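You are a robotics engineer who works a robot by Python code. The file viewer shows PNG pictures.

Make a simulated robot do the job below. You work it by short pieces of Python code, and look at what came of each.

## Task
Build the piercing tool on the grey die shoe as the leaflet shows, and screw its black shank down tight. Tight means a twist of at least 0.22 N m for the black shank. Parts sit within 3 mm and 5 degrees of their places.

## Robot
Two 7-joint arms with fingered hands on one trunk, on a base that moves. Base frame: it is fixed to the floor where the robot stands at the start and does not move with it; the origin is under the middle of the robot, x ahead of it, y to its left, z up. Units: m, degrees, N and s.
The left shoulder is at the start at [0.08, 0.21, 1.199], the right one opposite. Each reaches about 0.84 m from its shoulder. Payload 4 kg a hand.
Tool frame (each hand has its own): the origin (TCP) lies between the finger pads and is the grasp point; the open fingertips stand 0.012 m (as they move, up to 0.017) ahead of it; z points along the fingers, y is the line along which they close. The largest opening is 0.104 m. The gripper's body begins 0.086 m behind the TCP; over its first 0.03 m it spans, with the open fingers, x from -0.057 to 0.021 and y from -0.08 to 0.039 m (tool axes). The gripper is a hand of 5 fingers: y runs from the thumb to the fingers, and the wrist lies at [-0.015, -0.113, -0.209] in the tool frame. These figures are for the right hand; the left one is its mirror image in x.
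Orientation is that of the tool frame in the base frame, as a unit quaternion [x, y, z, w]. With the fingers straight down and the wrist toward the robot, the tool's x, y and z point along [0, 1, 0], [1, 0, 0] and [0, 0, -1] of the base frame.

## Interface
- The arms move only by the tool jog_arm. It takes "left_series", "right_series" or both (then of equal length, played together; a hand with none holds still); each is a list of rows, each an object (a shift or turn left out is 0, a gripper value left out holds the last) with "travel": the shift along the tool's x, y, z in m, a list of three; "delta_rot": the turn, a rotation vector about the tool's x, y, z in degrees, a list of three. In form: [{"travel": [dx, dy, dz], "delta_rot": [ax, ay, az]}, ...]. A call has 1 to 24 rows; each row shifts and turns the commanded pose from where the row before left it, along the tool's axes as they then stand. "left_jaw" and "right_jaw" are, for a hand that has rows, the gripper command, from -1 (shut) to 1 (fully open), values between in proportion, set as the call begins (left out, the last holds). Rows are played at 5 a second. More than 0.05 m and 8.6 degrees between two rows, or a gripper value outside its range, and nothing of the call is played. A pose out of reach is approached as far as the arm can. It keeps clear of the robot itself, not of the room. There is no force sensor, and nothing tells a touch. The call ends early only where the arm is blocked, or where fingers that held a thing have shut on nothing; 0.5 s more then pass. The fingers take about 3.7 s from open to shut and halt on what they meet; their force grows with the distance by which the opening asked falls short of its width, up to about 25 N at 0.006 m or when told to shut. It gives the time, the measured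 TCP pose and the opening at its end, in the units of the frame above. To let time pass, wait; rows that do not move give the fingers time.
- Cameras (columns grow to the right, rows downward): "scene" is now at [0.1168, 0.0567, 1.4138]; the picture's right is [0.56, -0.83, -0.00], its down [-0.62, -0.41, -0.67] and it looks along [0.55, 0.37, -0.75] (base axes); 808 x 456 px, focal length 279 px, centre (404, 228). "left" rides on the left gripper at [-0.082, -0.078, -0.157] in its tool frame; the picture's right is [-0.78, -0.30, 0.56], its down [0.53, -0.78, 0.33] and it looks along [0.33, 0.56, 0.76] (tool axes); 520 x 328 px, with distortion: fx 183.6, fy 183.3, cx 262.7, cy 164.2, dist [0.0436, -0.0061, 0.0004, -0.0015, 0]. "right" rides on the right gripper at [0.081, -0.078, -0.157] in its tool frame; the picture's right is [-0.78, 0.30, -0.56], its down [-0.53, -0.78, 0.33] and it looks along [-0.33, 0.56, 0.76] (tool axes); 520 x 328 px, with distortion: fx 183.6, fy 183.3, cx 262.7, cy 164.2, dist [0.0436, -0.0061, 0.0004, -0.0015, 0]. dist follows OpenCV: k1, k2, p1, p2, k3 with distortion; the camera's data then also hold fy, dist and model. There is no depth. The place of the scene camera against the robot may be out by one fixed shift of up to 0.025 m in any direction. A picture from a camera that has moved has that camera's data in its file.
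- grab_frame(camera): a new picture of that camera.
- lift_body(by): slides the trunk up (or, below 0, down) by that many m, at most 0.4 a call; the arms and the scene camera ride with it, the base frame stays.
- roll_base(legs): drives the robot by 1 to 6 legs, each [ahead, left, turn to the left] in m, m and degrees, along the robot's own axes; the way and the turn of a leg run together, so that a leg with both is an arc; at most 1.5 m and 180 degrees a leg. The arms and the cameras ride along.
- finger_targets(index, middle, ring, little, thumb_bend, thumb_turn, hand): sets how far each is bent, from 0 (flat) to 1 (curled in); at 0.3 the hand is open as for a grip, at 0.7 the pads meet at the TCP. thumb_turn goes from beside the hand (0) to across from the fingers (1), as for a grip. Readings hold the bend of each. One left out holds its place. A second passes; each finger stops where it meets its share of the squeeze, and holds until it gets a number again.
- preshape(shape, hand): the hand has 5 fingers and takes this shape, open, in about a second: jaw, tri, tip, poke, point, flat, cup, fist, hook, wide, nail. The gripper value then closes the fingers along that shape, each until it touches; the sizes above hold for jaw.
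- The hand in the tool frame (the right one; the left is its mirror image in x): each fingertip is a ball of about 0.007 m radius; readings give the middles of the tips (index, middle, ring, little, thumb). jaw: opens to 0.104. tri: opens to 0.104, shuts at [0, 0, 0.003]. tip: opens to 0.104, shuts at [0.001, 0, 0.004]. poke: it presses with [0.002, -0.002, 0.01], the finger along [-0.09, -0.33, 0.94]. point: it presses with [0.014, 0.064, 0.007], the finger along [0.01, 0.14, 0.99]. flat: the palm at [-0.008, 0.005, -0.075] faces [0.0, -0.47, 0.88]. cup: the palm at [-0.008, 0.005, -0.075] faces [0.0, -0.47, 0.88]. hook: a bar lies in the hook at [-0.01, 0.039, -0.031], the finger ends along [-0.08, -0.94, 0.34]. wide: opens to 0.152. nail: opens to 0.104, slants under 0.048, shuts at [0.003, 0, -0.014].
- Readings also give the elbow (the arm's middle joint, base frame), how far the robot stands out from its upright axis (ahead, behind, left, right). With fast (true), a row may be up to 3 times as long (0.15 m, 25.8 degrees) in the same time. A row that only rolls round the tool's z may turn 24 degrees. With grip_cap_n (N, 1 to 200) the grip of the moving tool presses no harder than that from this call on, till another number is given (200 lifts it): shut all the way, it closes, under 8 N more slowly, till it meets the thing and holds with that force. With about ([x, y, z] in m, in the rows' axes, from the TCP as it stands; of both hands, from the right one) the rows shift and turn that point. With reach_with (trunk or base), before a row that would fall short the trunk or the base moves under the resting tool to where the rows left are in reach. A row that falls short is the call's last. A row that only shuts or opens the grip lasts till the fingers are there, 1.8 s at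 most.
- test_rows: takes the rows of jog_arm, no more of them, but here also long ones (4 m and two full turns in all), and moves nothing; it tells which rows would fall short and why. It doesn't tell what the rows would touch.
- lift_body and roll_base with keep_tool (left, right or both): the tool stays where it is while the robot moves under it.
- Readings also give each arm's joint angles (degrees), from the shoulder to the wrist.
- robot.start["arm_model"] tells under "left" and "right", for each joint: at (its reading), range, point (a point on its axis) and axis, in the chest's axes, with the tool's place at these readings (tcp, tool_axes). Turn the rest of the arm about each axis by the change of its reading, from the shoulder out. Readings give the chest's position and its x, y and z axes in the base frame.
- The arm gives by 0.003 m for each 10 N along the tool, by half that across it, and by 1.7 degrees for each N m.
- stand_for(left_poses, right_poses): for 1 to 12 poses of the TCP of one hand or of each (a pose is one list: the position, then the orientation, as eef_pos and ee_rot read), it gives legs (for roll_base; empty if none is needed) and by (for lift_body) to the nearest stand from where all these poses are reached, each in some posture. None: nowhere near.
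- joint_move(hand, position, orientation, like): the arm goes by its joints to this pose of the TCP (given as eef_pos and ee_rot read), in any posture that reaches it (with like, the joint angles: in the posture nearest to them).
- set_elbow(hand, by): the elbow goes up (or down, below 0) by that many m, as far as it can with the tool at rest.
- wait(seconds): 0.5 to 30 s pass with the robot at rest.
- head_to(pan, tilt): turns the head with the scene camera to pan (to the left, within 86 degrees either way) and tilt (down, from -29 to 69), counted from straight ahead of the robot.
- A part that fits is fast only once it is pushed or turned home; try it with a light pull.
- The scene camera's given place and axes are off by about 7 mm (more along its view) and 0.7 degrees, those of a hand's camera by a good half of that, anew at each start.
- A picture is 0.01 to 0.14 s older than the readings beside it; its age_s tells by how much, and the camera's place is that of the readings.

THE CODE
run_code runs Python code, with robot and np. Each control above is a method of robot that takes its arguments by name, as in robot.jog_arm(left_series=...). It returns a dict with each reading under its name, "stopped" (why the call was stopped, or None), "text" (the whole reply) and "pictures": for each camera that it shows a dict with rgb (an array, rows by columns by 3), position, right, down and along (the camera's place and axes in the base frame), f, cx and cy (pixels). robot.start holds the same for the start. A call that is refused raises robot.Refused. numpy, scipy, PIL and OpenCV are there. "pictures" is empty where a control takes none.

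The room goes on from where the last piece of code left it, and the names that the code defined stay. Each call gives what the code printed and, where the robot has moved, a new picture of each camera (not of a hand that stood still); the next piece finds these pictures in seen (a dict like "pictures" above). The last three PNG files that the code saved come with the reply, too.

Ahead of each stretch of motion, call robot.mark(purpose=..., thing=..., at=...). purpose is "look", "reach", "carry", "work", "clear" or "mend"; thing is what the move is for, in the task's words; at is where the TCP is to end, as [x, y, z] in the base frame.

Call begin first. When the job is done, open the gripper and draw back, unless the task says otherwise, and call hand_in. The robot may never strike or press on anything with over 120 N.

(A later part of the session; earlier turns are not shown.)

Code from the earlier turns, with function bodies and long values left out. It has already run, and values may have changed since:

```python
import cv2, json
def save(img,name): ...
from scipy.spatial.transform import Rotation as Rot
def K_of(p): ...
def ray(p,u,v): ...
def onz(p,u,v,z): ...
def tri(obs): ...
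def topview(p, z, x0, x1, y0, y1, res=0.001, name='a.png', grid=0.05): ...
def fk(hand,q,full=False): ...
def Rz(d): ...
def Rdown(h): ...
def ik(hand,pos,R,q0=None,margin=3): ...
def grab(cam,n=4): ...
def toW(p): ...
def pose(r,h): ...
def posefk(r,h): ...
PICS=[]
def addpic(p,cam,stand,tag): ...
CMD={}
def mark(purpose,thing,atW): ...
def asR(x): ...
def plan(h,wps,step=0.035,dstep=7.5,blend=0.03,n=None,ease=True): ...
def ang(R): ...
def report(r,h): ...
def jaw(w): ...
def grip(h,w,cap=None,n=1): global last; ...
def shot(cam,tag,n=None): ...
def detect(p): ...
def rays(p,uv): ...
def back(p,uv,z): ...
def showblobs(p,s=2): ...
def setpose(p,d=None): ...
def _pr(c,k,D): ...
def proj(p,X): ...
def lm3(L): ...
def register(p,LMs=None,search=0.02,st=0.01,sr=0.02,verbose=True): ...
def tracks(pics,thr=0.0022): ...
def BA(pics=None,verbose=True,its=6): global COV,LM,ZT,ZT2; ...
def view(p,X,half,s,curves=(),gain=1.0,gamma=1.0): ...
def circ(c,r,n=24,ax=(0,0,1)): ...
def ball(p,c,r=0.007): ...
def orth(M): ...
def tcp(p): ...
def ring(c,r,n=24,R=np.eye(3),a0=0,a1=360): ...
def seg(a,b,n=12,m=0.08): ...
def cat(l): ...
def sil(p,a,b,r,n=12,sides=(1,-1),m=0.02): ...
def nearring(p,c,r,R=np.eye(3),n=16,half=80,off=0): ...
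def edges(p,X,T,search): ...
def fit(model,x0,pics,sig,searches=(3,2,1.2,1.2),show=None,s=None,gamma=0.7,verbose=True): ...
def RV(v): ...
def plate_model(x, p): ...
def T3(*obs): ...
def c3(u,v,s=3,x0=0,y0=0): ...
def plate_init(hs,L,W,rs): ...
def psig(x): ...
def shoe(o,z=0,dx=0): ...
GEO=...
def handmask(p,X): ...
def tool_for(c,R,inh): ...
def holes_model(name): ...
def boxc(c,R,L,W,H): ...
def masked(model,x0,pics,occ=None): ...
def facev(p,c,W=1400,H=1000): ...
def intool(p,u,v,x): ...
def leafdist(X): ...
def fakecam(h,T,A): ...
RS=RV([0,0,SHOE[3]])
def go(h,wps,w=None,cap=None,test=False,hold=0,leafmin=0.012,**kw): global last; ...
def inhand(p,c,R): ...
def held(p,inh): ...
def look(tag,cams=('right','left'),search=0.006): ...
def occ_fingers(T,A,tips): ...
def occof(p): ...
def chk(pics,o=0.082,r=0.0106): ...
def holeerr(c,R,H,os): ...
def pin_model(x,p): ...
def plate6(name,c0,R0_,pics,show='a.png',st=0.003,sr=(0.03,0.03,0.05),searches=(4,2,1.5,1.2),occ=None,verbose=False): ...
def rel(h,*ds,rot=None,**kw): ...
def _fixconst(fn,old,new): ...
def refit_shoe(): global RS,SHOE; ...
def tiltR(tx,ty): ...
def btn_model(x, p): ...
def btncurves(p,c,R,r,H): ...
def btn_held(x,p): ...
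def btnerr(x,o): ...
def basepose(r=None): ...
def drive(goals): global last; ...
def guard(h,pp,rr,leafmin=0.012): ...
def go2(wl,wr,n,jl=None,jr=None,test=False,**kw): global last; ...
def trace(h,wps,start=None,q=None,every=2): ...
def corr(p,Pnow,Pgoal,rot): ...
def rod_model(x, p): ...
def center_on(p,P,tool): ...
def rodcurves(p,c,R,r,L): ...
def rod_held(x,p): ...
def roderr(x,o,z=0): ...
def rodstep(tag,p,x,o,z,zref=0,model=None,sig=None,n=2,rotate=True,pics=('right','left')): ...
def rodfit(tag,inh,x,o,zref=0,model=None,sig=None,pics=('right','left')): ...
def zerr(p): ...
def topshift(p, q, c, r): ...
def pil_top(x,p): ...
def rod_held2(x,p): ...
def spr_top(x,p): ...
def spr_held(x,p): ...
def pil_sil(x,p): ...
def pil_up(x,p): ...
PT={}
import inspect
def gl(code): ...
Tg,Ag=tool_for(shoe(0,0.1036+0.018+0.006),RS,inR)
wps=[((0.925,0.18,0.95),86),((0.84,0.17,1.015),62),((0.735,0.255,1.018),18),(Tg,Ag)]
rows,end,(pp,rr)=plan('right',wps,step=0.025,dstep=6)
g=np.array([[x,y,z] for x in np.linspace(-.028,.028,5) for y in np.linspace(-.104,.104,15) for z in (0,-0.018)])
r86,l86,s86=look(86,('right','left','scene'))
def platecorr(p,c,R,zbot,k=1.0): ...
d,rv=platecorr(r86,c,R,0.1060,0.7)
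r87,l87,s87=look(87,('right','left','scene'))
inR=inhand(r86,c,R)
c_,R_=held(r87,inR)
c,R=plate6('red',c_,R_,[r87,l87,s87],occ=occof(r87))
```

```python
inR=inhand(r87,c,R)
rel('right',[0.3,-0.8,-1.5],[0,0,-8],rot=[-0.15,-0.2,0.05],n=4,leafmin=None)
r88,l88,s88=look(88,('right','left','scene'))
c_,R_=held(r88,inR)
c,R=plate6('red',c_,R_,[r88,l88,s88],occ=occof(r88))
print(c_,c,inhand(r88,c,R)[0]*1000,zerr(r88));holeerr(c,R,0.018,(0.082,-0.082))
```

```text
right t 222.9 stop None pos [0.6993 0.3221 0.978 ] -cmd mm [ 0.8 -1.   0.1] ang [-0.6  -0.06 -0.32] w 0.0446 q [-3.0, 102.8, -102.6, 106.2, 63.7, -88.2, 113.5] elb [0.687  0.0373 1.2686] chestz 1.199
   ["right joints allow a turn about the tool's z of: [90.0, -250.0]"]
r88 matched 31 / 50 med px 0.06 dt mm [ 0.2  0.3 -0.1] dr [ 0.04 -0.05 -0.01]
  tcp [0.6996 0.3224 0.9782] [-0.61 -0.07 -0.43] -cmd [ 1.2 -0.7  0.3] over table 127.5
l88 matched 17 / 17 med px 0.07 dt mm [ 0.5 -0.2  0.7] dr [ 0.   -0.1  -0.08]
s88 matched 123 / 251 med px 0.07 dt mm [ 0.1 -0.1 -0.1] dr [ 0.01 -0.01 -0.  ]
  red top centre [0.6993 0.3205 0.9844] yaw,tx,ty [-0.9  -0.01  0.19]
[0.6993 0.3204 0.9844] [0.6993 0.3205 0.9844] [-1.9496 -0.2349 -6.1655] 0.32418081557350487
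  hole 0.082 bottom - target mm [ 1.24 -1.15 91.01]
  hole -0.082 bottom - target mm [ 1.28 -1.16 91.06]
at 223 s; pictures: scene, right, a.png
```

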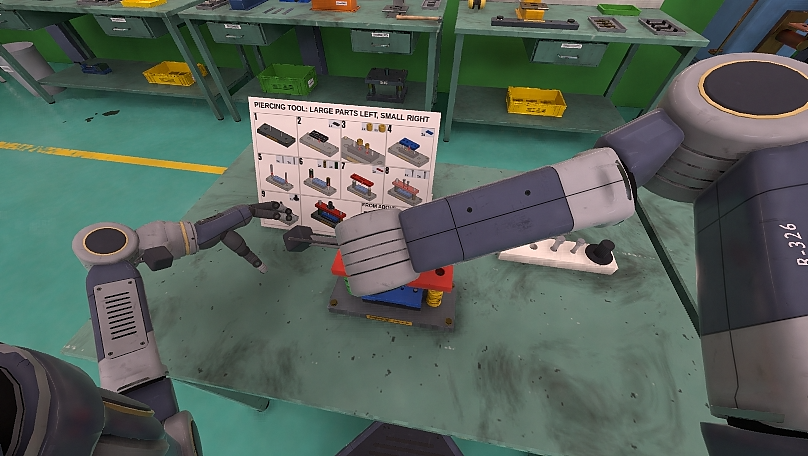

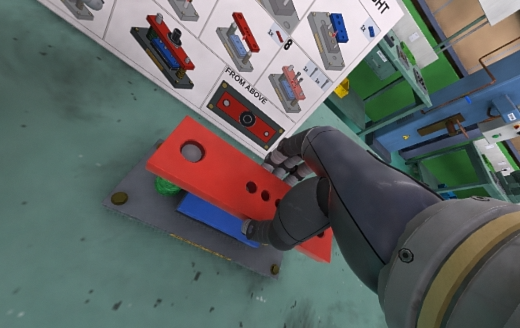

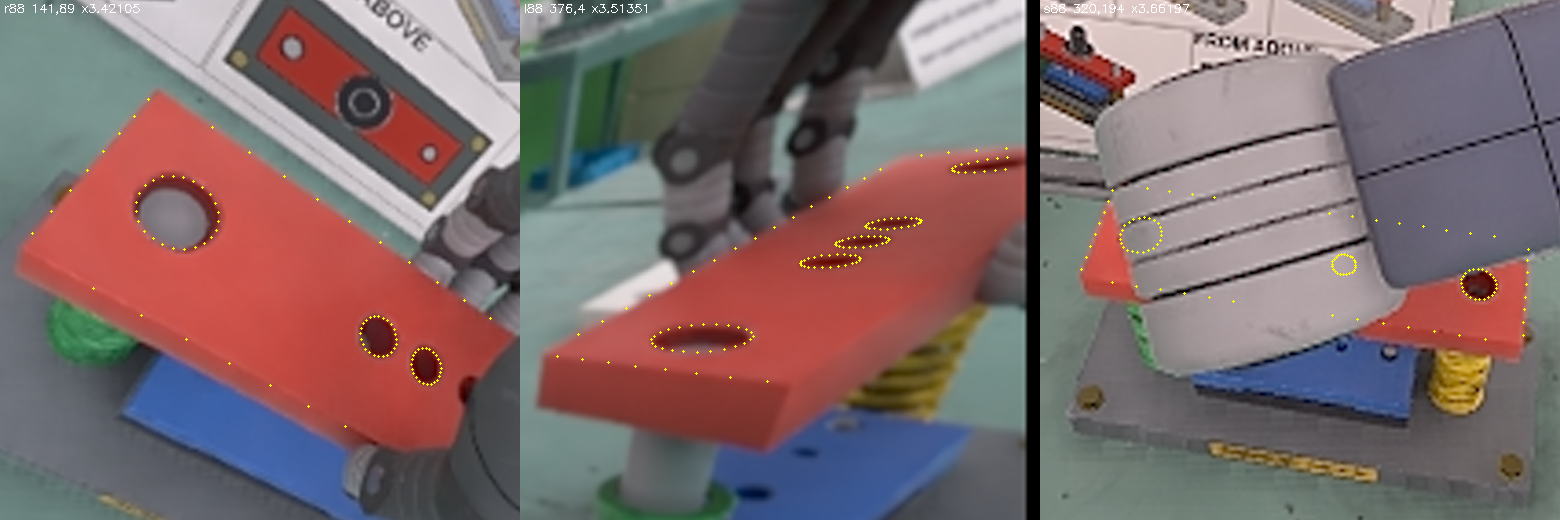

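```python
inR=inhand(r88,c,R)
rel('right',[-0.9,0.6,-3],[0,0,-15],n=5,leafmin=None)
r89,l89,s89=look(89,('right','left','scene'))
c_,R_=held(r89,inR)
c,R=plate6('red',c_,R_,[r89,l89,s89],occ=occof(r89))
print(c_,c,inhand(r89,c,R)[0]*1000,zerr(r89));holeerr(c,R,0.018,(0.082,-0.082))
```

```text
right t 224.4 stop None pos [0.6976 0.3235 0.9586] -cmd mm [ 0.1 -0.3 -1.3] ang [-0.6  -0.06 -0.32] w 0.0446 q [-4.0, 100.2, -104.9, 106.0, 60.8, -87.6, 115.3] elb [0.6881 0.0435 1.2552] chestz 1.199
   ["right joints allow a turn about the tool's z of: [80.0, -70.0]"]
r89 matched 26 / 40 med px 0.05 dt mm [ 0.6  0.5 -0.6] dr [ 0.04 -0.03 -0.1 ]
  tcp [0.6976 0.3234 0.9587] [-0.62 -0.06 -0.47] -cmd [ 0.  -0.3 -1.1] over table 108.1
l89 matched 17 / 19 med px 0.07 dt mm [ 0.5 -0.2  0.6] dr [-0.01 -0.11 -0.08]
s89 matched 115 / 248 med px 0.07 dt mm [-0.3 -0.1 -0.2] dr [ 0.02 -0.03 -0.01]
  red top centre [0.6973 0.3216 0.9649] yaw,tx,ty [-1.2  -0.18 -0.35]
[0.6973 0.3214 0.9649] [0.6973 0.3216 0.9649] [-1.7654 -0.2654 -6.1776] -1.1446946797752933
  hole 0.082 bottom - target mm [-0.21 -0.11 71.33]
  hole -0.082 bottom - target mm [-1.02 -0.09 71.83]
at 224 s; pictures: scene, right, a.png
```

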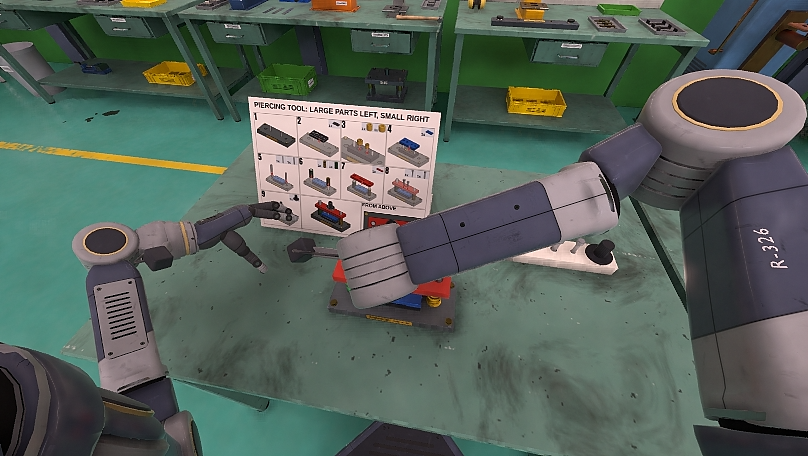

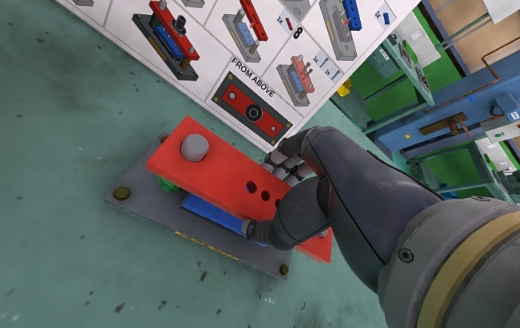

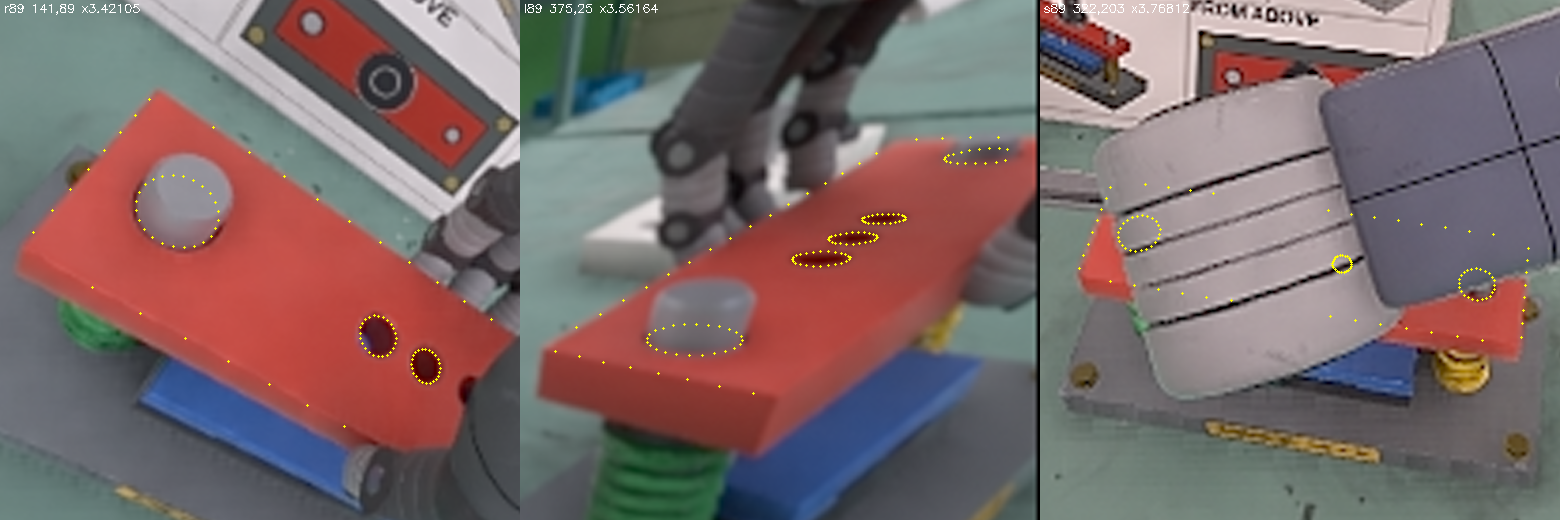

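```python
rel('right',[0.3,0,-13],n=4,leafmin=None)
r90,l90,s90=look(90,('right','left','scene'))
c_,R_=held(r90,inR)
GEO['red3']=(0.104,0.028,0.018,[(0.018,0.0062),(0,0.0048),(-0.018,0.0045)])
c,R=plate6('red3',c_,R_,[r90,l90,s90],occ=occof(r90))
print(c_,c,inhand(r90,c,R)[0]*1000,zerr(r90));holeerr(c,R,0.018,(0.082,-0.082))
```

```text
right t 225.5 stop None pos [0.6985 0.3224 0.9481] -cmd mm [ 0.6 -1.3  1.2] ang [-0.51  0.07 -0.51] w 0.0446 q [-4.4, 99.6, -107.0, 105.7, 59.7, -86.2, 116.4] elb [0.6905 0.0456 1.253 ] chestz 1.1986
   ["right joints allow a turn about the tool's z of: [80.0, -70.0]"]
r90 matched 24 / 42 med px 0.05 dt mm [ 0.1  1.1 -0. ] dr [-0.04  0.    0.02]
  tcp [0.6981 0.323  0.9473] [-0.5  -0.05 -0.47] -cmd [ 0.3 -0.8  0.4] over table 96.6
l90 matched 16 / 18 med px 0.07 dt mm [ 0.5 -0.3  0.6] dr [-0.01 -0.09 -0.07]
s90 matched 114 / 247 med px 0.06 dt mm [ 0.1 -0.  -0.1] dr [ 0.01 -0.01 -0.  ]
  red3 top centre [0.6978 0.3218 0.9537] yaw,tx,ty [-1.48 -0.27 -0.37]
[0.6978 0.321  0.9535] [0.6978 0.3218 0.9537] [-1.197  -0.3169 -6.4411] 0.41667102337561435
  hole 0.082 bottom - target mm [ 0.67  0.01 60.02]
  hole -0.082 bottom - target mm [-0.96  0.05 60.78]
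at 225 s; pictures: scene, right, a.png
```

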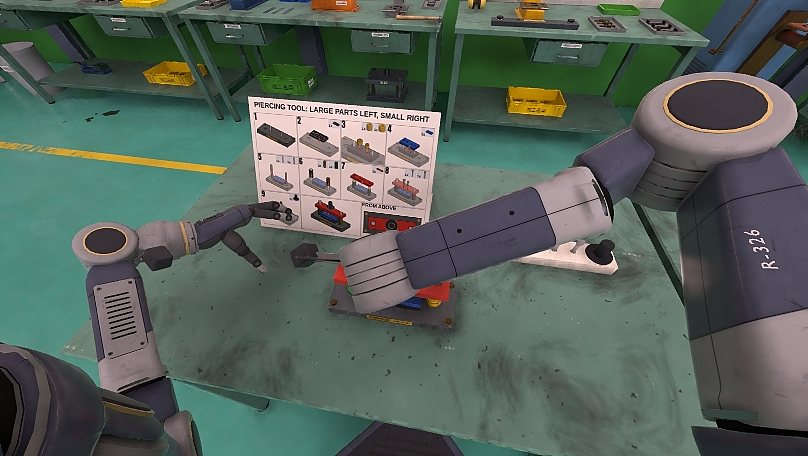

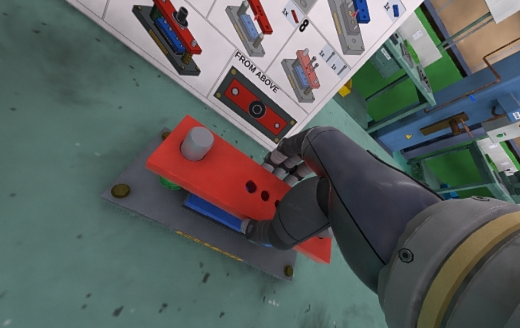

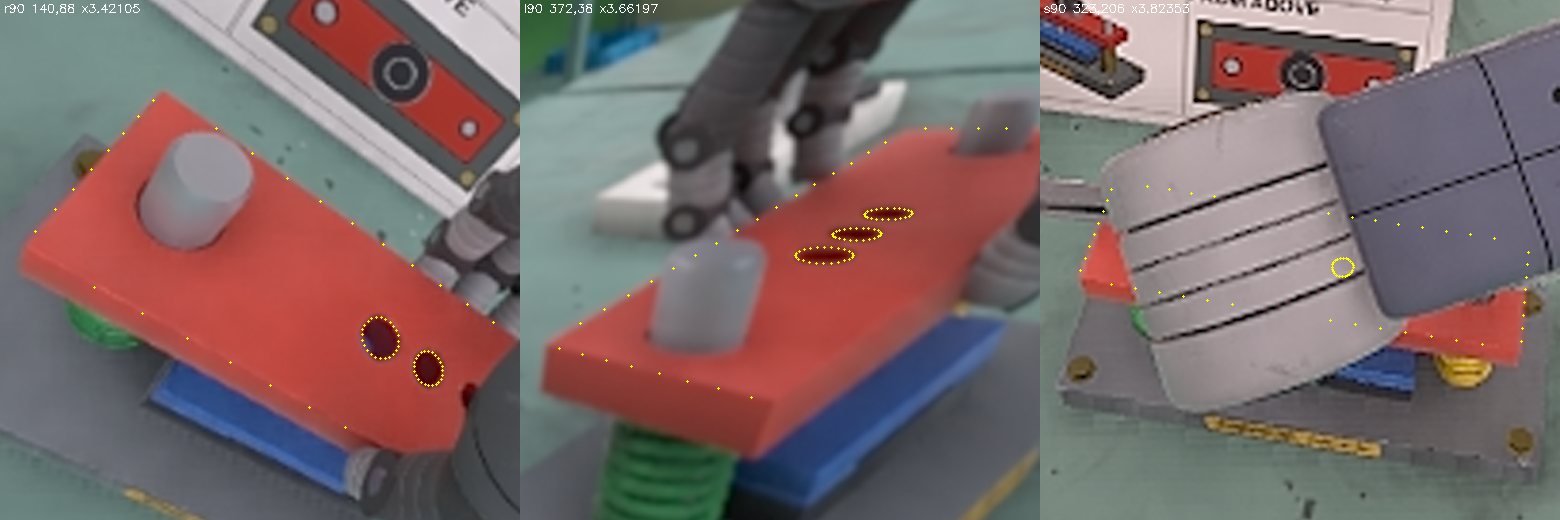

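```python
P0=np.array([0.861,-0.06,0.905])
cand=[]
for p in (PICS.values() if isinstance(PICS,dict) else PICS):
    uv=proj(p,P0)[0];dd=np.linalg.norm(p['position']-P0);h_,w_=p['flt'].shape[:2]
    if 10<uv[0]<w_-10 and 10<uv[1]<h_-10 and (P0-p['position'])@p['along']>0 and not handmask(p,P0[None])[0]: cand.append((dd,p))
cand.sort(key=lambda t:t[0])
print([(p['tag'],round(d,2)) for d,p in cand[:40]])
ims=[view(p,P0,0.085*p['f']/((P0-p['position'])@p['along']),200/(0.085*p['f']/((P0-p['position'])@p['along'])),gamma=0.8) for d,p in cand[:12]]
ims=[cv2.resize(i,(400,400)) for i in ims]
save(np.vstack([np.hstack(ims[i:i+4]) for i in (0,4,8)]),'a.png')
```

```text
[('r20', np.float64(0.26)), ('r56', np.float64(0.29)), ('r47', np.float64(0.3)), ('r59', np.float64(0.3)), ('r46', np.float64(0.3)), ('r48', np.float64(0.33)), ('r45', np.float64(0.33)), ('r1', np.float64(0.42)), ('r1b', np.float64(0.42)), ('r7', np.float64(0.42)), ('r4', np.float64(0.42)), ('r6', np.float64(0.42)), ('r15', np.float64(0.42)), ('r3', np.float64(0.42)), ('r14', np.float64(0.42)), ('r12', np.float64(0.43)), ('r13', np.float64(0.43)), ('r8', np.float64(0.43)), ('r10', np.float64(0.43)), ('r11', np.float64(0.43)), ('r9', np.float64(0.43)), ('r2', np.float64(0.48)), ('r29', np.float64(0.71)), ('l0', np.float64(0.72)), ('s49', np.float64(0.72)), ('s56', np.float64(0.72)), ('s85', np.float64(0.72)), ('s82', np.float64(0.72)), ('s90', np.float64(0.72)), ('s41', np.float64(0.72)), ('s77', np.float64(0.72)), ('s68', np.float64(0.72)), ('s87', np.float64(0.72)), ('s60', np.float64(0.72)), ('s89', np.float64(0.72)), ('s36', np.float64(0.72)), ('s86', np.float64(0.72)), ('s88', np.float64(0.72)), ('s40', np.float64(0.72)), ('s61', np.float64(0.72))]
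at 225 s; pictures: a.png
```

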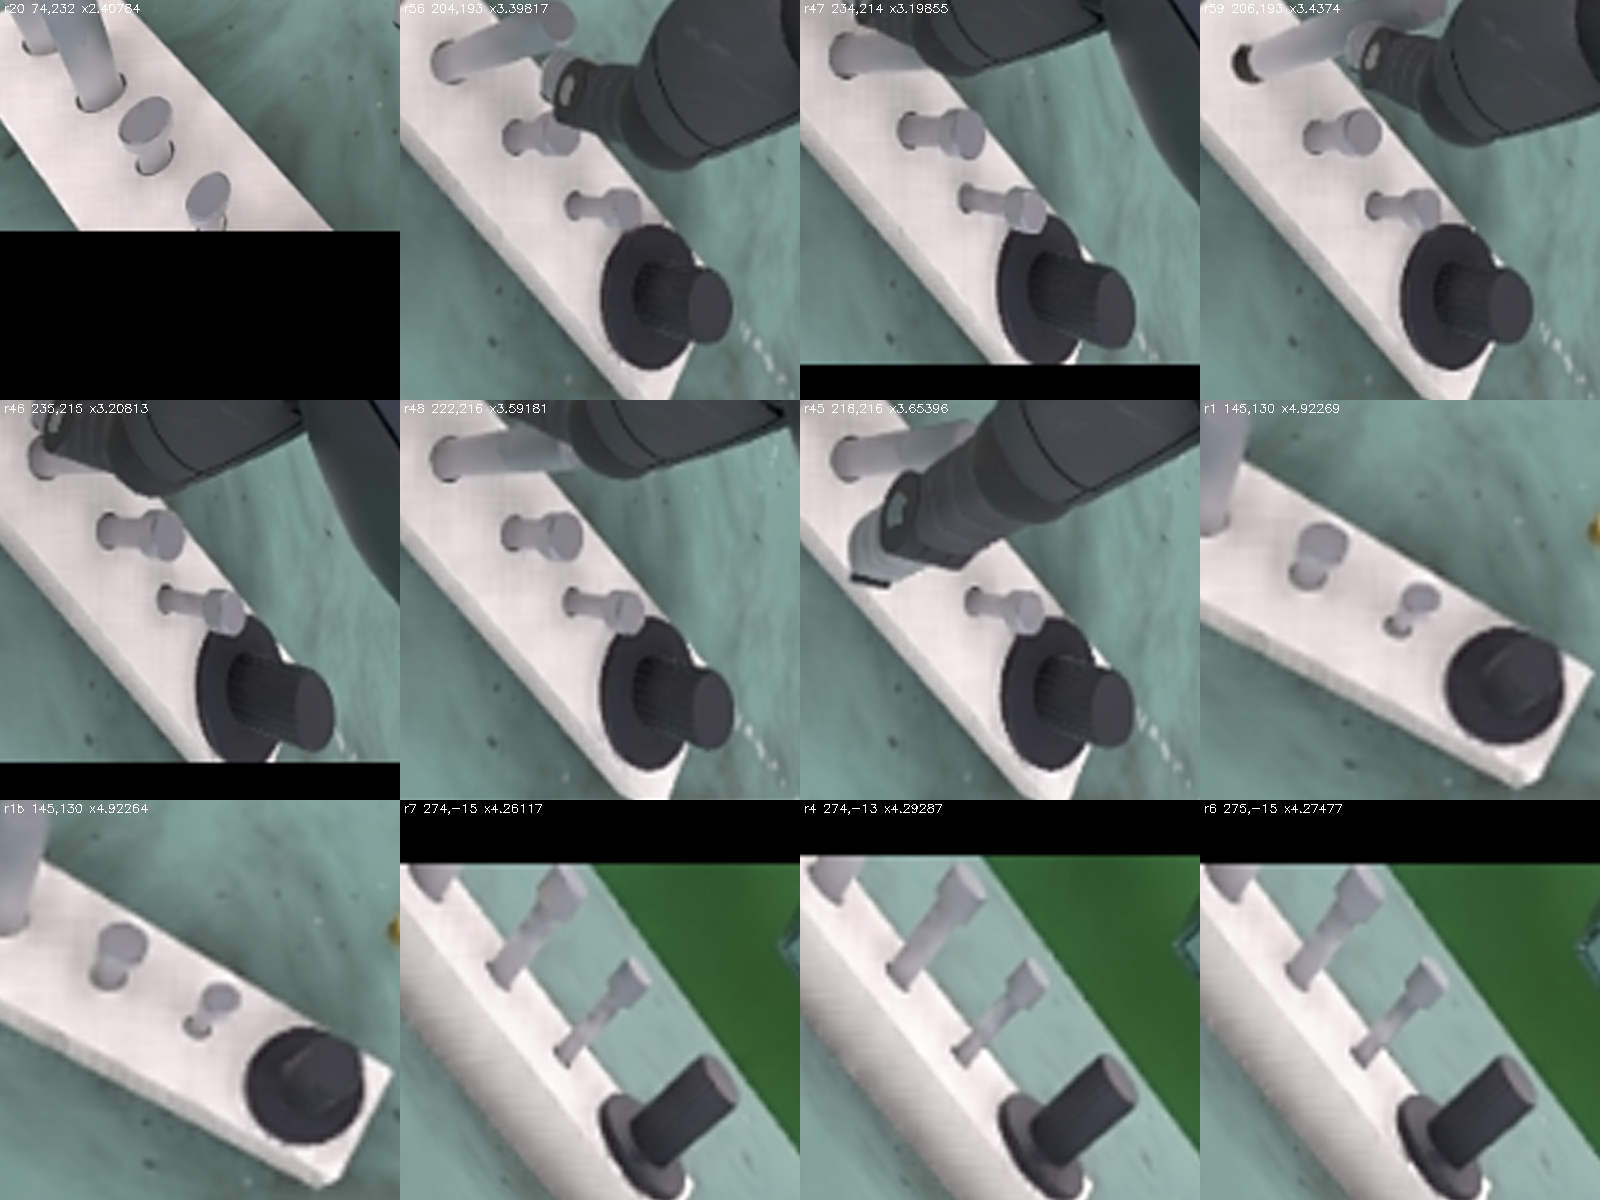

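```python
PL=list(PICS.values()) if isinstance(PICS,dict) else PICS
def bytag(t): return [p for p in (list(PICS.values()) if isinstance(PICS,dict) else PICS) if p['tag']==t][-1]
def punch_top(x,p):
    # top centre, tilt, head r, head h, shaft r, visible length
    R=tiltR(x[3],x[4]);c=x[:3];z=R[:,2]
    return cat([nearring(p,c,x[5],R,14,85,180),sil(p,c,c-z*x[6],x[5],5,m=0.15),sil(p,c-z*(x[6]+0.012),c-z*x[8],x[7],8),
                nearring(p,c-z*x[6],x[5],R,3,12,70),nearring(p,c-z*x[6],x[5],R,3,12,-70)])
ps=[bytag(t) for t in ('r20','r59','r47','r7','r1')]
xL=fit(punch_top,[0.861,-0.021,0.920,0,0,0.009,0.012,0.006,0.04],ps,[.003,.003,.003,.04,.04,.001,.003,.001,0],searches=(3,2,1.5,1.2),show='a.png')
xS=fit(punch_top,[0.862,-0.063,0.920,0,0,0.007,0.012,0.004,0.04],ps,[.003,.003,.003,.04,.04,.001,.003,.001,0],searches=(3,2,1.5,1.2),show='b.png')
def shank_top(x,p):
    # top centre, tilt, r, length to flange top, flange r, flange thickness
    R=tiltR(x[3],x[4]);c=x[:3];z=R[:,2];f_=c-z*x[6]
    return cat([nearring(p,c,x[5],R,14,85,180),sil(p,c,c-z*x[6]*0.5,x[5],6,m=0.1),nearring(p,f_-z*x[8],x[7],R,16,85),
                nearring(p,f_,x[7],R,5,20,115),nearring(p,f_,x[7],R,5,20,-115)])
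ps=[bytag(t) for t in ('r59','r48','r7','r1','s85')]
xK=fit(shank_top,[0.862,-0.114,0.922,0,0,0.0125,0.038,0.027,0.005],ps,[.003,.003,.004,.02,.02,.001,.004,.002,0.002],searches=(4,3,2,1.5,1.2),show='c.png')
```

```text
x [862.68 -21.16 919.09  -1.3   22.56   8.8    9.18   6.57  40.  ] 
 sd [0.08 0.08 0.2  5.95 4.1  0.06 0.33 0.09 0.  ] med px [0.21, 0.18, 0.18, 0.31, 0.2]
 x [861.77 -63.28 918.5  -29.2  -28.61   7.49   8.02   4.33  40.  ] 
 sd [0.06 0.07 0.19 4.96 3.6  0.05 0.34 0.08 0.  ] med px [0.09, 0.09, 0.14, 0.3, 0.12]
 x [ 860.74 -117.04  919.23   -4.33   -6.06   13.24   35.21   27.52    4.25] 
 sd [0.14 0.16 0.2  6.39 4.95 0.08 0.48 0.12 0.56] med px [0.13, 0.14, 0.15, 0.1, 0.12]
at 225 s; pictures: a.png, b.png, c.png
```

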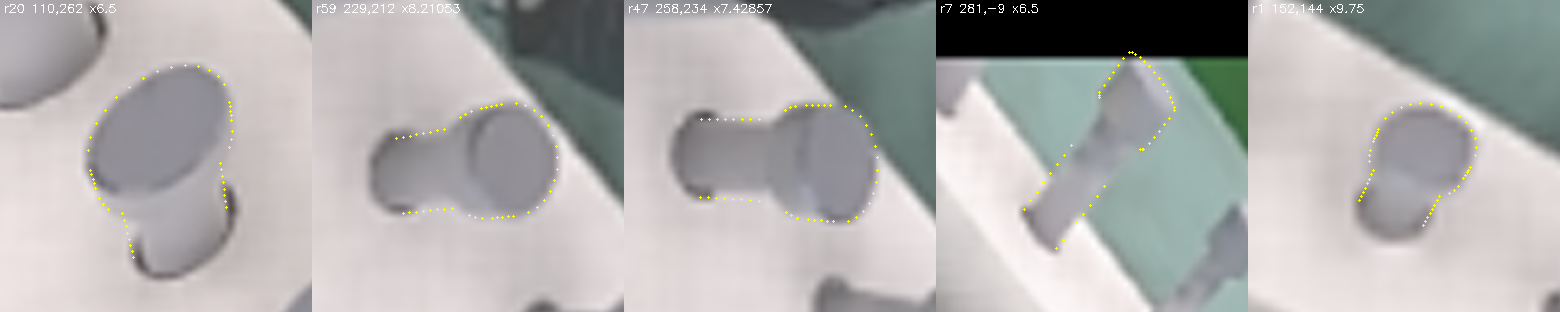

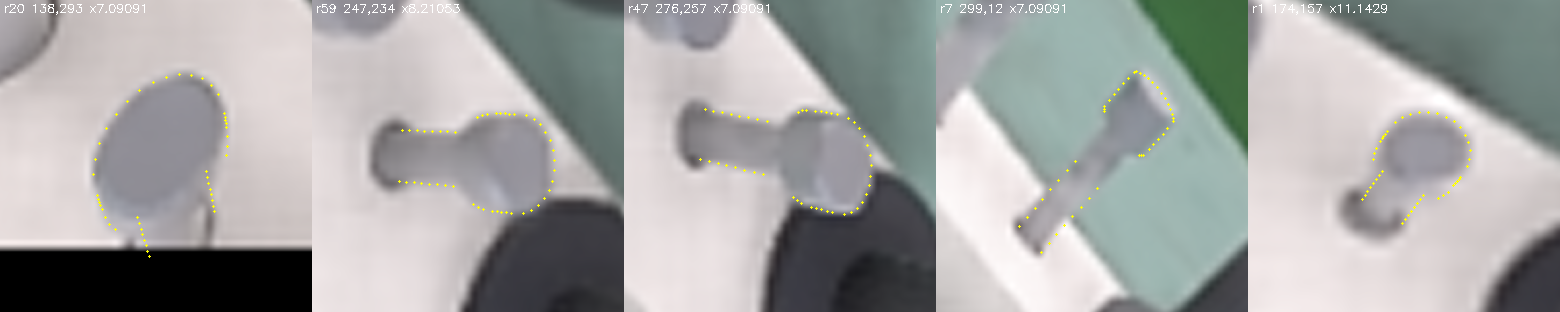

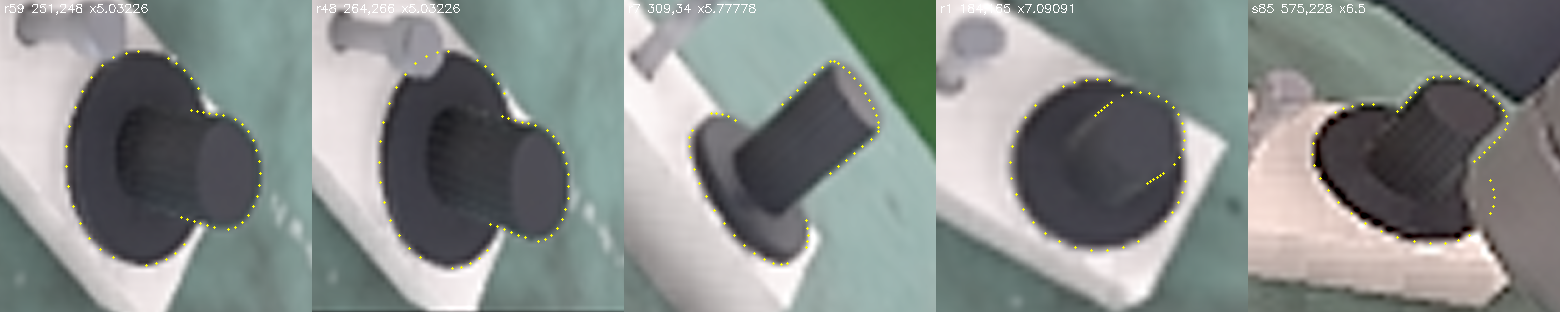

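```python
for t in ('r45','r46','r47','r48','r49','r50','r55','r56','r57','r59','r60','r61','r64','r70','r77'):
    try:
        p=bytag(t);T_,A_=tcp(p);print(t,T_,ang(A_),np.round((T_-p['cmd']['right'][0])*1000,1),np.round(p['read']['right_joint angles']),p['read']['right_fingertips'])
    except Exception as e: print(t,e)
print([ (j['range']) for j in robot.start['arm_model']['right']['joints']] if 'joints' in robot.start['arm_model']['right'] else robot.start['arm_model']['right'])
save(view(bytag('r86'),[270,75],[130,80],6),'a.png')
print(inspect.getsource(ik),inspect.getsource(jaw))
```

```text
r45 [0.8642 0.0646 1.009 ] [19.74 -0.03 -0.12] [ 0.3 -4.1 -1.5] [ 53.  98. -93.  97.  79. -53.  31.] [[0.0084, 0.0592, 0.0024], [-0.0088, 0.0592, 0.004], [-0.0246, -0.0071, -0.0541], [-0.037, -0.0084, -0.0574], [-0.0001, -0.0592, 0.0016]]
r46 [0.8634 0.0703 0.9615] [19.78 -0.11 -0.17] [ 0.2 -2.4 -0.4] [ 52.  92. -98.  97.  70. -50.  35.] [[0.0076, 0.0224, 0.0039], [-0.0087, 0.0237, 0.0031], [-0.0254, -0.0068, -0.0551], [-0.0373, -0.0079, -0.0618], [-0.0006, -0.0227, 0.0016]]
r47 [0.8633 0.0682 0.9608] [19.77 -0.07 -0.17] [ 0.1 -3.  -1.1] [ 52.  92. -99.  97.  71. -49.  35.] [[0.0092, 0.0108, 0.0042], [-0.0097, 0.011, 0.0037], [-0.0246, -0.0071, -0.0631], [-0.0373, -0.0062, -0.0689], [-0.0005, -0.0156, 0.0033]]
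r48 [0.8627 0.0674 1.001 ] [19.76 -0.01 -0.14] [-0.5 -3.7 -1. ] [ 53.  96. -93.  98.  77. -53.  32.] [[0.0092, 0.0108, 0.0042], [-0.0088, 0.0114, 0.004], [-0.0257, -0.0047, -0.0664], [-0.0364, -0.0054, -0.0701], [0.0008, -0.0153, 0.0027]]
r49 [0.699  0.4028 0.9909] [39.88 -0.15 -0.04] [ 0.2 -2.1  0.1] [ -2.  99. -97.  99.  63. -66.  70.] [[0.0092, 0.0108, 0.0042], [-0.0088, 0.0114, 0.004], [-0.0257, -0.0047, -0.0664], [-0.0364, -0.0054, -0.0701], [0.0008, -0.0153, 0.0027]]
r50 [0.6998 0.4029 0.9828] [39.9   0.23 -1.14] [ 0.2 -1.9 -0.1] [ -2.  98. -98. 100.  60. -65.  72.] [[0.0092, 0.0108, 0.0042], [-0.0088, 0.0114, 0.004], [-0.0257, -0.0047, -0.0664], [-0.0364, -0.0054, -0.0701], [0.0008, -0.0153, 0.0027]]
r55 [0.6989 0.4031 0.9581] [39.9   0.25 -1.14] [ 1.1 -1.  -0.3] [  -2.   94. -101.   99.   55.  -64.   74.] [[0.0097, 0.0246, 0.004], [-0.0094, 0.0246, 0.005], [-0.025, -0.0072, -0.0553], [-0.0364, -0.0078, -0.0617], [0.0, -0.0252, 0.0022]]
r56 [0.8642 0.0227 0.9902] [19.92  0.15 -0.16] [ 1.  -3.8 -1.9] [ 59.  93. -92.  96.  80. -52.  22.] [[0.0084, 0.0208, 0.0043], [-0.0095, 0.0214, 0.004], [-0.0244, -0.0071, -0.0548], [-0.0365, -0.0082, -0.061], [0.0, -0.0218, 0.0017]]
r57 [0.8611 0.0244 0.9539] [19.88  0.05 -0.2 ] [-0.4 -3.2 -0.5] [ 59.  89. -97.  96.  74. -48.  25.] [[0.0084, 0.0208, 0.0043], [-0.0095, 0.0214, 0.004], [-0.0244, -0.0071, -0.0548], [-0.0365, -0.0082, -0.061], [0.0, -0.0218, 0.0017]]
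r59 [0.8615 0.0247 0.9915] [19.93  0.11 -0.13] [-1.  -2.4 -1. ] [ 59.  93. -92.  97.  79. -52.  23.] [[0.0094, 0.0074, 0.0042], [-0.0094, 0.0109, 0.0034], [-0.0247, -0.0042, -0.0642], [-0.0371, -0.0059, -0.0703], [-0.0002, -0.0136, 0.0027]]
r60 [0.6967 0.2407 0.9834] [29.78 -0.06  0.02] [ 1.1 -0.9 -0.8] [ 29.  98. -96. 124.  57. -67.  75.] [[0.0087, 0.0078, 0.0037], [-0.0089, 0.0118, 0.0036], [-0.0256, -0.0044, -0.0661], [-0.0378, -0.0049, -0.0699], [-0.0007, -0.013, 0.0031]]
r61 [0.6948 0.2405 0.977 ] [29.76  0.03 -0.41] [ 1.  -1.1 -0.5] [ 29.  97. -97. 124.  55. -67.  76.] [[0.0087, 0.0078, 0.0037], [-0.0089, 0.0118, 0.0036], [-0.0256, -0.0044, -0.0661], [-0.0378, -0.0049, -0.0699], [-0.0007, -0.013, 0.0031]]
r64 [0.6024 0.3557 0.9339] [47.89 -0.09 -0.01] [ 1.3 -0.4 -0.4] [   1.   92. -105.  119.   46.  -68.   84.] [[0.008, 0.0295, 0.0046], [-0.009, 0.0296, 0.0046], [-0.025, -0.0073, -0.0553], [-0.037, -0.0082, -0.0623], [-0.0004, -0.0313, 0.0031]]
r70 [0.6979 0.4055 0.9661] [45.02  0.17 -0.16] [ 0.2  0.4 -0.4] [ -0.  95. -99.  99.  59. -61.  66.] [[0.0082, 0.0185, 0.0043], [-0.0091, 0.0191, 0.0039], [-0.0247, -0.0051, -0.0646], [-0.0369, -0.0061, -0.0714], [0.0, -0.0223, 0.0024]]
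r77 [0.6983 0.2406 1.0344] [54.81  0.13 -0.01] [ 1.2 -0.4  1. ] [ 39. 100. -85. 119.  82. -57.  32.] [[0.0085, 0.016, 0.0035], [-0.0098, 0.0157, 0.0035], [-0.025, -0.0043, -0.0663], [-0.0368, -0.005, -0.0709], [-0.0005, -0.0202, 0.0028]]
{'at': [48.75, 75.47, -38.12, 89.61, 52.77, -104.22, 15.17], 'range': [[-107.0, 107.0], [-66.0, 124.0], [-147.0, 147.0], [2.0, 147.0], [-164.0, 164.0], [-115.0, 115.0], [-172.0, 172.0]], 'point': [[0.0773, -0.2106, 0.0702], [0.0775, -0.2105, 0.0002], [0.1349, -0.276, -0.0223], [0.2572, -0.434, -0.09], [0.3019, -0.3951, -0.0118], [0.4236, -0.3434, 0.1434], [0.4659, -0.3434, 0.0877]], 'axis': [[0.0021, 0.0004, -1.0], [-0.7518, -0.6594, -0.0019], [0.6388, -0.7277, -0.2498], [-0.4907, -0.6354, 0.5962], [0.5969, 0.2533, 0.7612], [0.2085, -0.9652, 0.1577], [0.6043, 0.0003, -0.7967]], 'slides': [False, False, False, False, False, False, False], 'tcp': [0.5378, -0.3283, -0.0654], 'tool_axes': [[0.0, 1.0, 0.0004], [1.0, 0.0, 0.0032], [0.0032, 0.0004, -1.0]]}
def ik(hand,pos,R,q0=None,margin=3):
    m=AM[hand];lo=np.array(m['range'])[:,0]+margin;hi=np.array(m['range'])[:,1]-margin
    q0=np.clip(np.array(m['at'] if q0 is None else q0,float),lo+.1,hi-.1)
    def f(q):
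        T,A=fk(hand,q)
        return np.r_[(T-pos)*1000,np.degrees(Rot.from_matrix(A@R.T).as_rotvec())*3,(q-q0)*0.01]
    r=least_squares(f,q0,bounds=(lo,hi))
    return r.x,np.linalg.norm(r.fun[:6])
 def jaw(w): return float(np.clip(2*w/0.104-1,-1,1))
at 225 s; pictures: a.png
```

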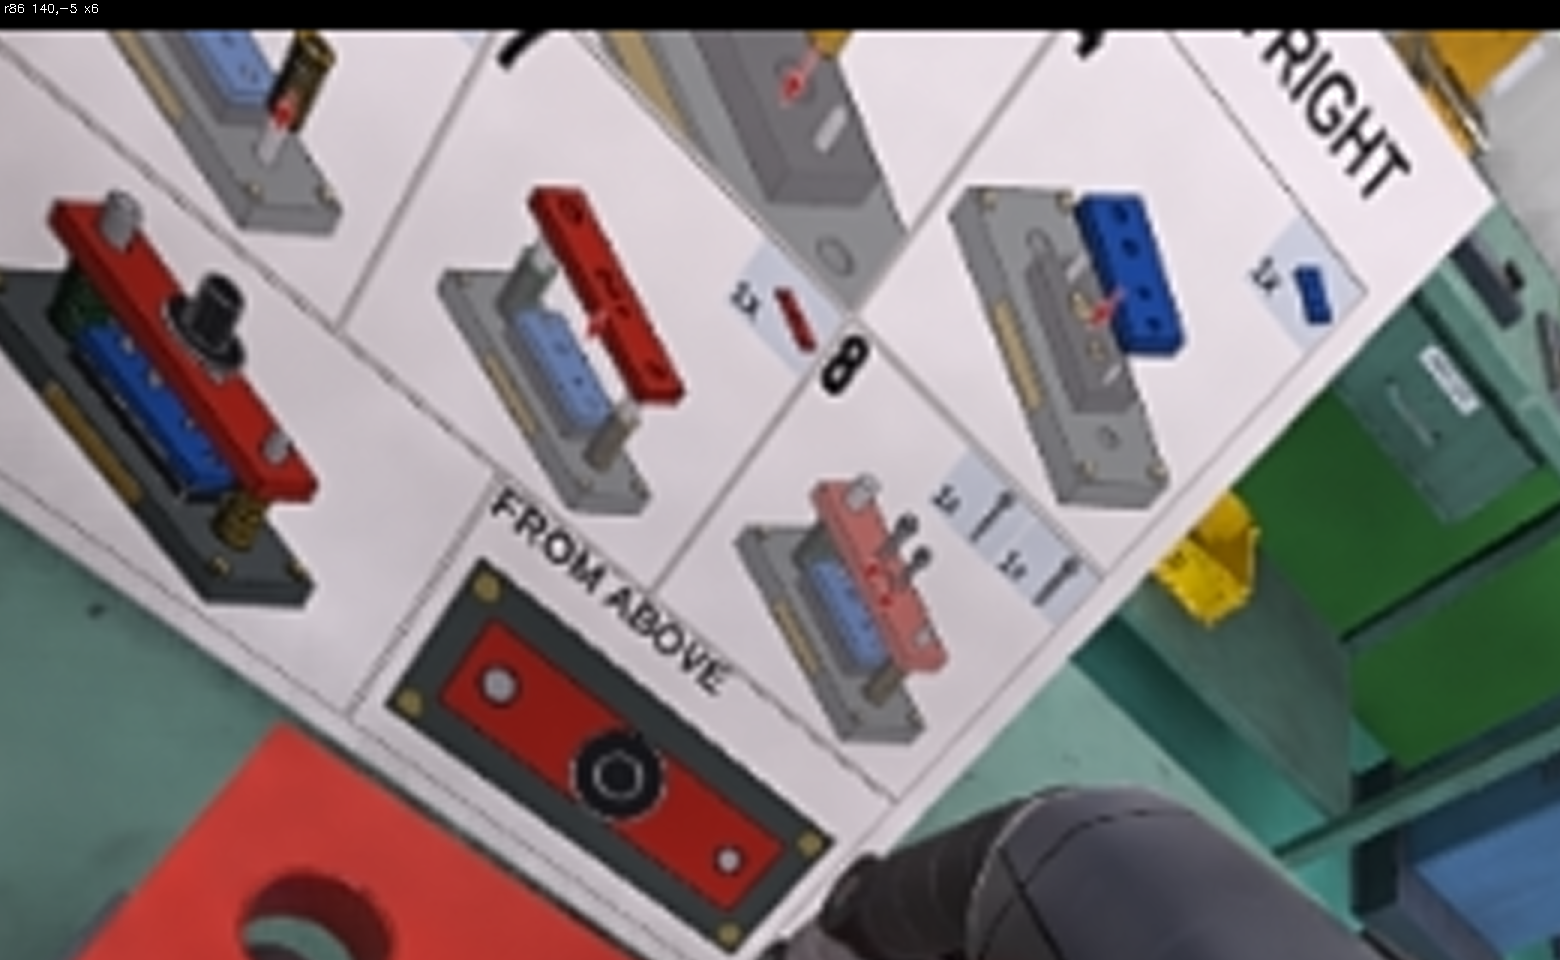

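```python
mark('clear','red plate',CMD['right'][0]+[0,0,0.055])
grip('right',0.072,n=2)
go('right',[(CMD['right'][0]+[0,0,0.025],None),(CMD['right'][0]+[0.003,-0.008,0.058],2)],blend=0.01)
mark('reach','large punch',xL[:3])
last=robot.preshape(shape='tri',hand='right');report(last,'right')
hov=np.array([xL[0],xL[1]+0.003,xL[2]+0.032])
wps=[((0.80,0.09,1.0),15),(hov+[-0.004,0.008,0.022],20),(hov,20)]
go('right',wps,w=0.030,step=0.035)
r91,l91,s91=look(91,('right','left','scene'))
print(center_on(r91,xL[:3],[-0.0003,0.0008,0]))
c,R=plate6('red3',c,R,[l91,s91],st=0.001,sr=(0.01,0.01,0.01));holeerr(c,R,0.018,(0.082,-0.082))
save(view(r91,xL[:3],50,7,[punch_top(xL,r91)[0],punch_top(xS,r91)[0]]),'b.png')
```

```text
right t 226.8 stop None pos [0.6969 0.3225 0.9465] -cmd mm [-1.  -1.2 -0.4] ang [-0.6  -0.06 -0.32] w 0.0725 q [-4.5, 99.5, -107.0, 105.5, 59.7, -86.2, 116.4] elb [0.6891 0.0451 1.2526] chestz 1.1987
   ["right joints allow a turn about the tool's z of: [80.0, -70.0]"]
  tips [[0.0059, 0.0427, 0.0037], [-0.0112, 0.0425, 0.0044], [-0.0273, 0.0439, -0.0004], [-0.042, 0.0447, -0.0135], [-0.0004, -0.0449, 0.003]] [0.42, 0.42, 0.42, 0.43, 0.42, 0.99]
right t 227.9 stop None pos [0.7014 0.3144 1.0044] -cmd mm [ 0.5 -1.3 -0.5] ang [ 1.97 -0.03 -0.16] w 0.0724 q [0.3, 106.2, -98.9, 107.8, 67.1, -87.6, 108.5] elb [0.6843 0.0196 1.2855] chestz 1.1989
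   ["right joints allow a turn about the tool's z of: [90.0, -240.0]"]
right t 228.8 stop None pos [0.7015 0.3139 1.0048] -cmd mm [ 0.6 -1.8 -0.1] ang [ 1.88 -0.12 -0.23] w 0.0973 q [0.4, 106.2, -98.8, 107.8, 67.1, -87.6, 108.5] elb [0.6803 0.0195 1.2847] chestz 1.1989
right t 232.6 stop None pos [ 0.862  -0.0211  0.9511] -cmd mm [-0.7 -2.9  0. ] ang [19.75  0.08 -0.24] w 0.0309 q [64.4, 89.6, -97.8, 93.6, 80.4, -45.6, 14.4] elb [ 0.5095 -0.2408  1.1985] chestz 1.1996
   ["right joints allow a turn about the tool's z of: [180.0, -150.0]"]
r91 matched 35 / 77 med px 0.09 dt mm [ 0.1 -0.9  0.9] dr [-0.09 -0.06 -0.02]
  tcp [ 0.862  -0.0216  0.9505] [19.7   0.23 -0.21] -cmd [-0.7 -3.5 -0.6] over table 99.8
l91 matched 16 / 18 med px 0.06 dt mm [ 0.6 -0.6  0.7] dr [-0.   -0.04 -0.06]
s91 matched 156 / 316 med px 0.06 dt mm [ 0.1  0.  -0.1] dr [ 0. -0. -0.]
[ -0.1694   0.4798 -31.3828]
  red3 top centre [0.6982 0.3213 0.9535] yaw,tx,ty [-1.43 -0.2  -0.08]
  hole 0.082 bottom - target mm [ 0.96 -0.44 59.84]
  hole -0.082 bottom - target mm [-0.52 -0.4  60.4 ]
at 233 s; pictures: scene, right, a.png, b.png
```

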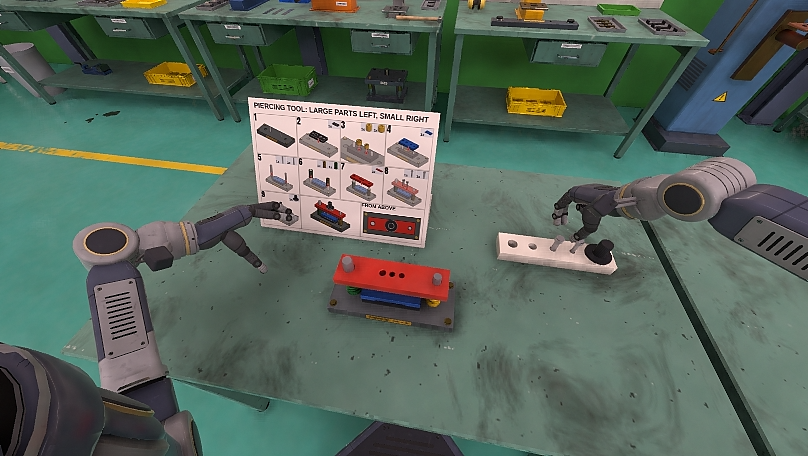

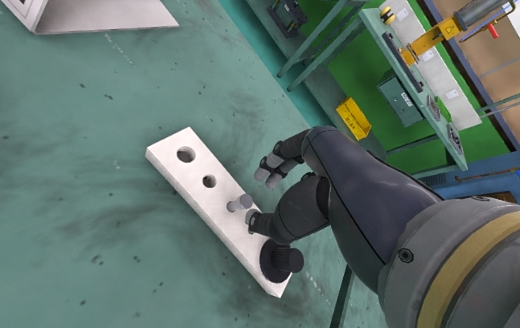

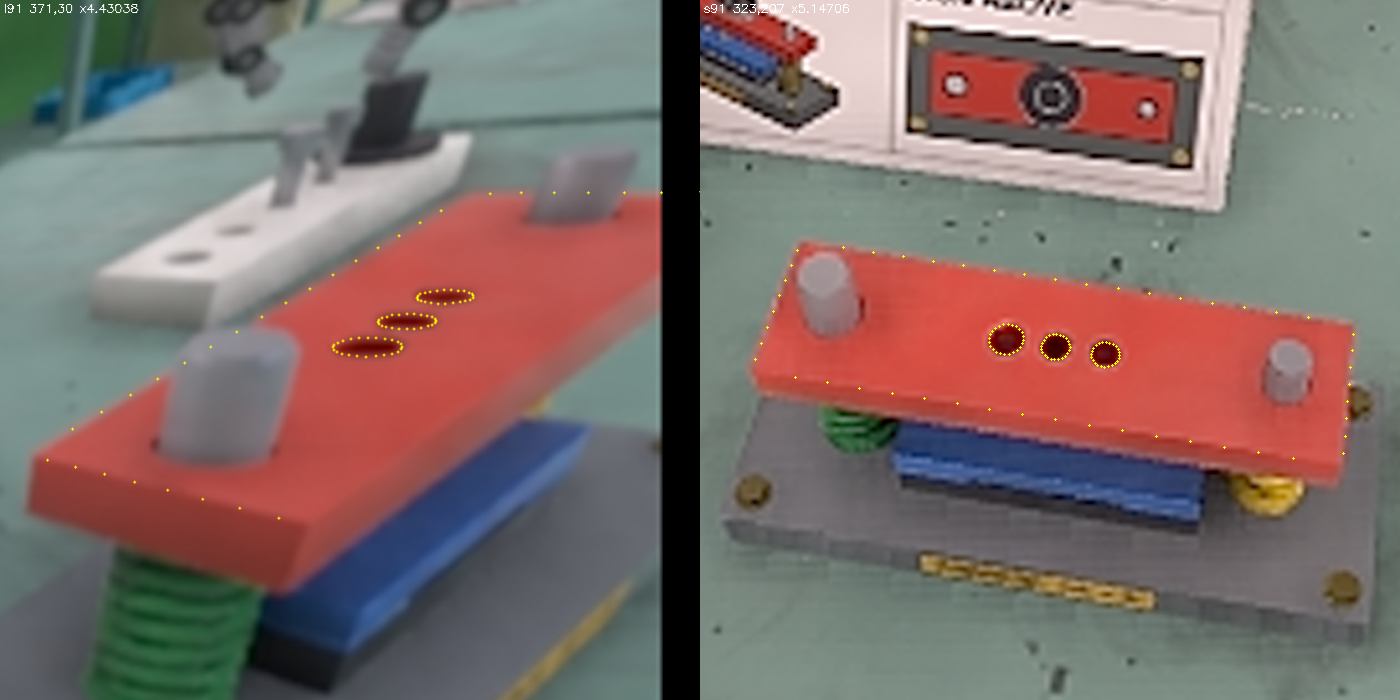

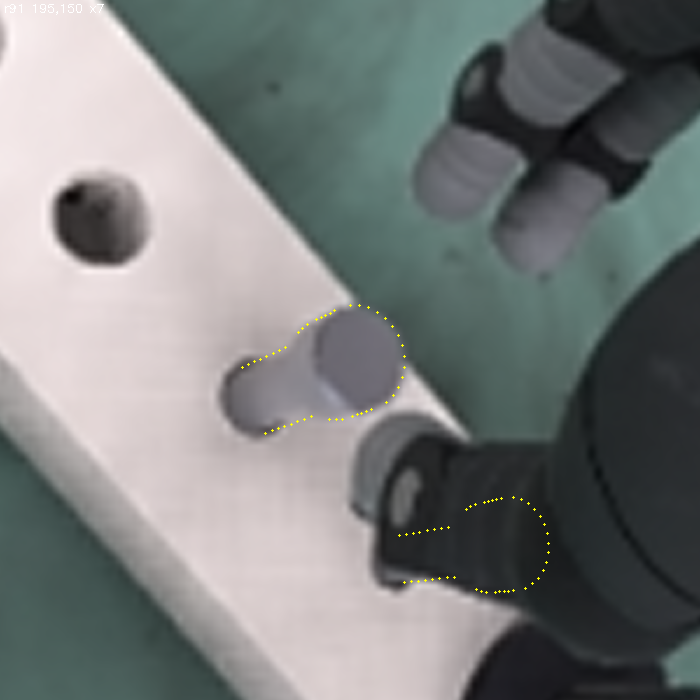

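```python
cP,RP=c.copy(),R.copy()
d=center_on(r91,xL[:3],[-0.0003,0.0008,-0.0008]);print(d)
assert np.abs(d[:2]).max()<3 and -35<d[2]<-28
rel('right',d,n=3)
grip('right',0,cap=10,n=3)
r92,l92,s92=look(92,('right','left','scene'))
print(center_on(r92,xL[:3],[0,0,0]))
save(np.hstack([view(r92,xL[:3],40,8,[punch_top(xL,r92)[0]]),view(s92,xL[:3],32,10,[punch_top(xL,s92)[0]])]),'b.png')
```

```text
[ -0.1665   0.483  -32.1828]
right t 233.5 stop None pos [ 0.8629 -0.0192  0.9181] -cmd mm [ 0.4 -1.5 -0.8] ang [19.75  0.08 -0.24] w 0.0309 q [63.9, 85.6, -100.7, 92.6, 75.7, -43.1, 15.3] elb [ 0.5122 -0.2395  1.1821] chestz 1.1996
   ["right joints allow a turn about the tool's z of: [180.0, -150.0]"]
right t 235.6 stop None pos [ 0.8629 -0.0192  0.9183] -cmd mm [ 0.4 -1.5 -0.6] ang [19.75  0.08 -0.24] w 0.0093 q [63.9, 85.7, -100.6, 92.6, 75.7, -43.1, 15.4] elb [ 0.5122 -0.2395  1.1821] chestz 1.1996
   ["right joints allow a turn about the tool's z of: [180.0, -150.0]"]
  tips [[0.0087, 0.0089, 0.0037], [-0.0095, 0.0104, 0.004], [-0.0247, -0.0065, -0.0631], [-0.0354, -0.0077, -0.0693], [0.0003, -0.0151, 0.0029]] [0.69, 0.67, 1.0, 1.0, 0.64, 1.0]
r92 matched 27 / 64 med px 0.09 dt mm [ 0.2 -1.2  0.4] dr [-0.01  0.03 -0.06]
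  tcp [ 0.8616 -0.02    0.9188] [19.71  0.21 -0.22] -cmd [-0.9 -2.3 -0.1] over table 68.1
l92 matched 16 / 19 med px 0.08 dt mm [ 0.6 -0.6  0.7] dr [ 0.   -0.05 -0.06]
s92 matched 150 / 295 med px 0.07 dt mm [-0.1  0.1 -0.1] dr [ 0.   -0.01 -0.01]
[ 1.0935 -1.1425  0.2939]
at 236 s; pictures: scene, right, b.png
```

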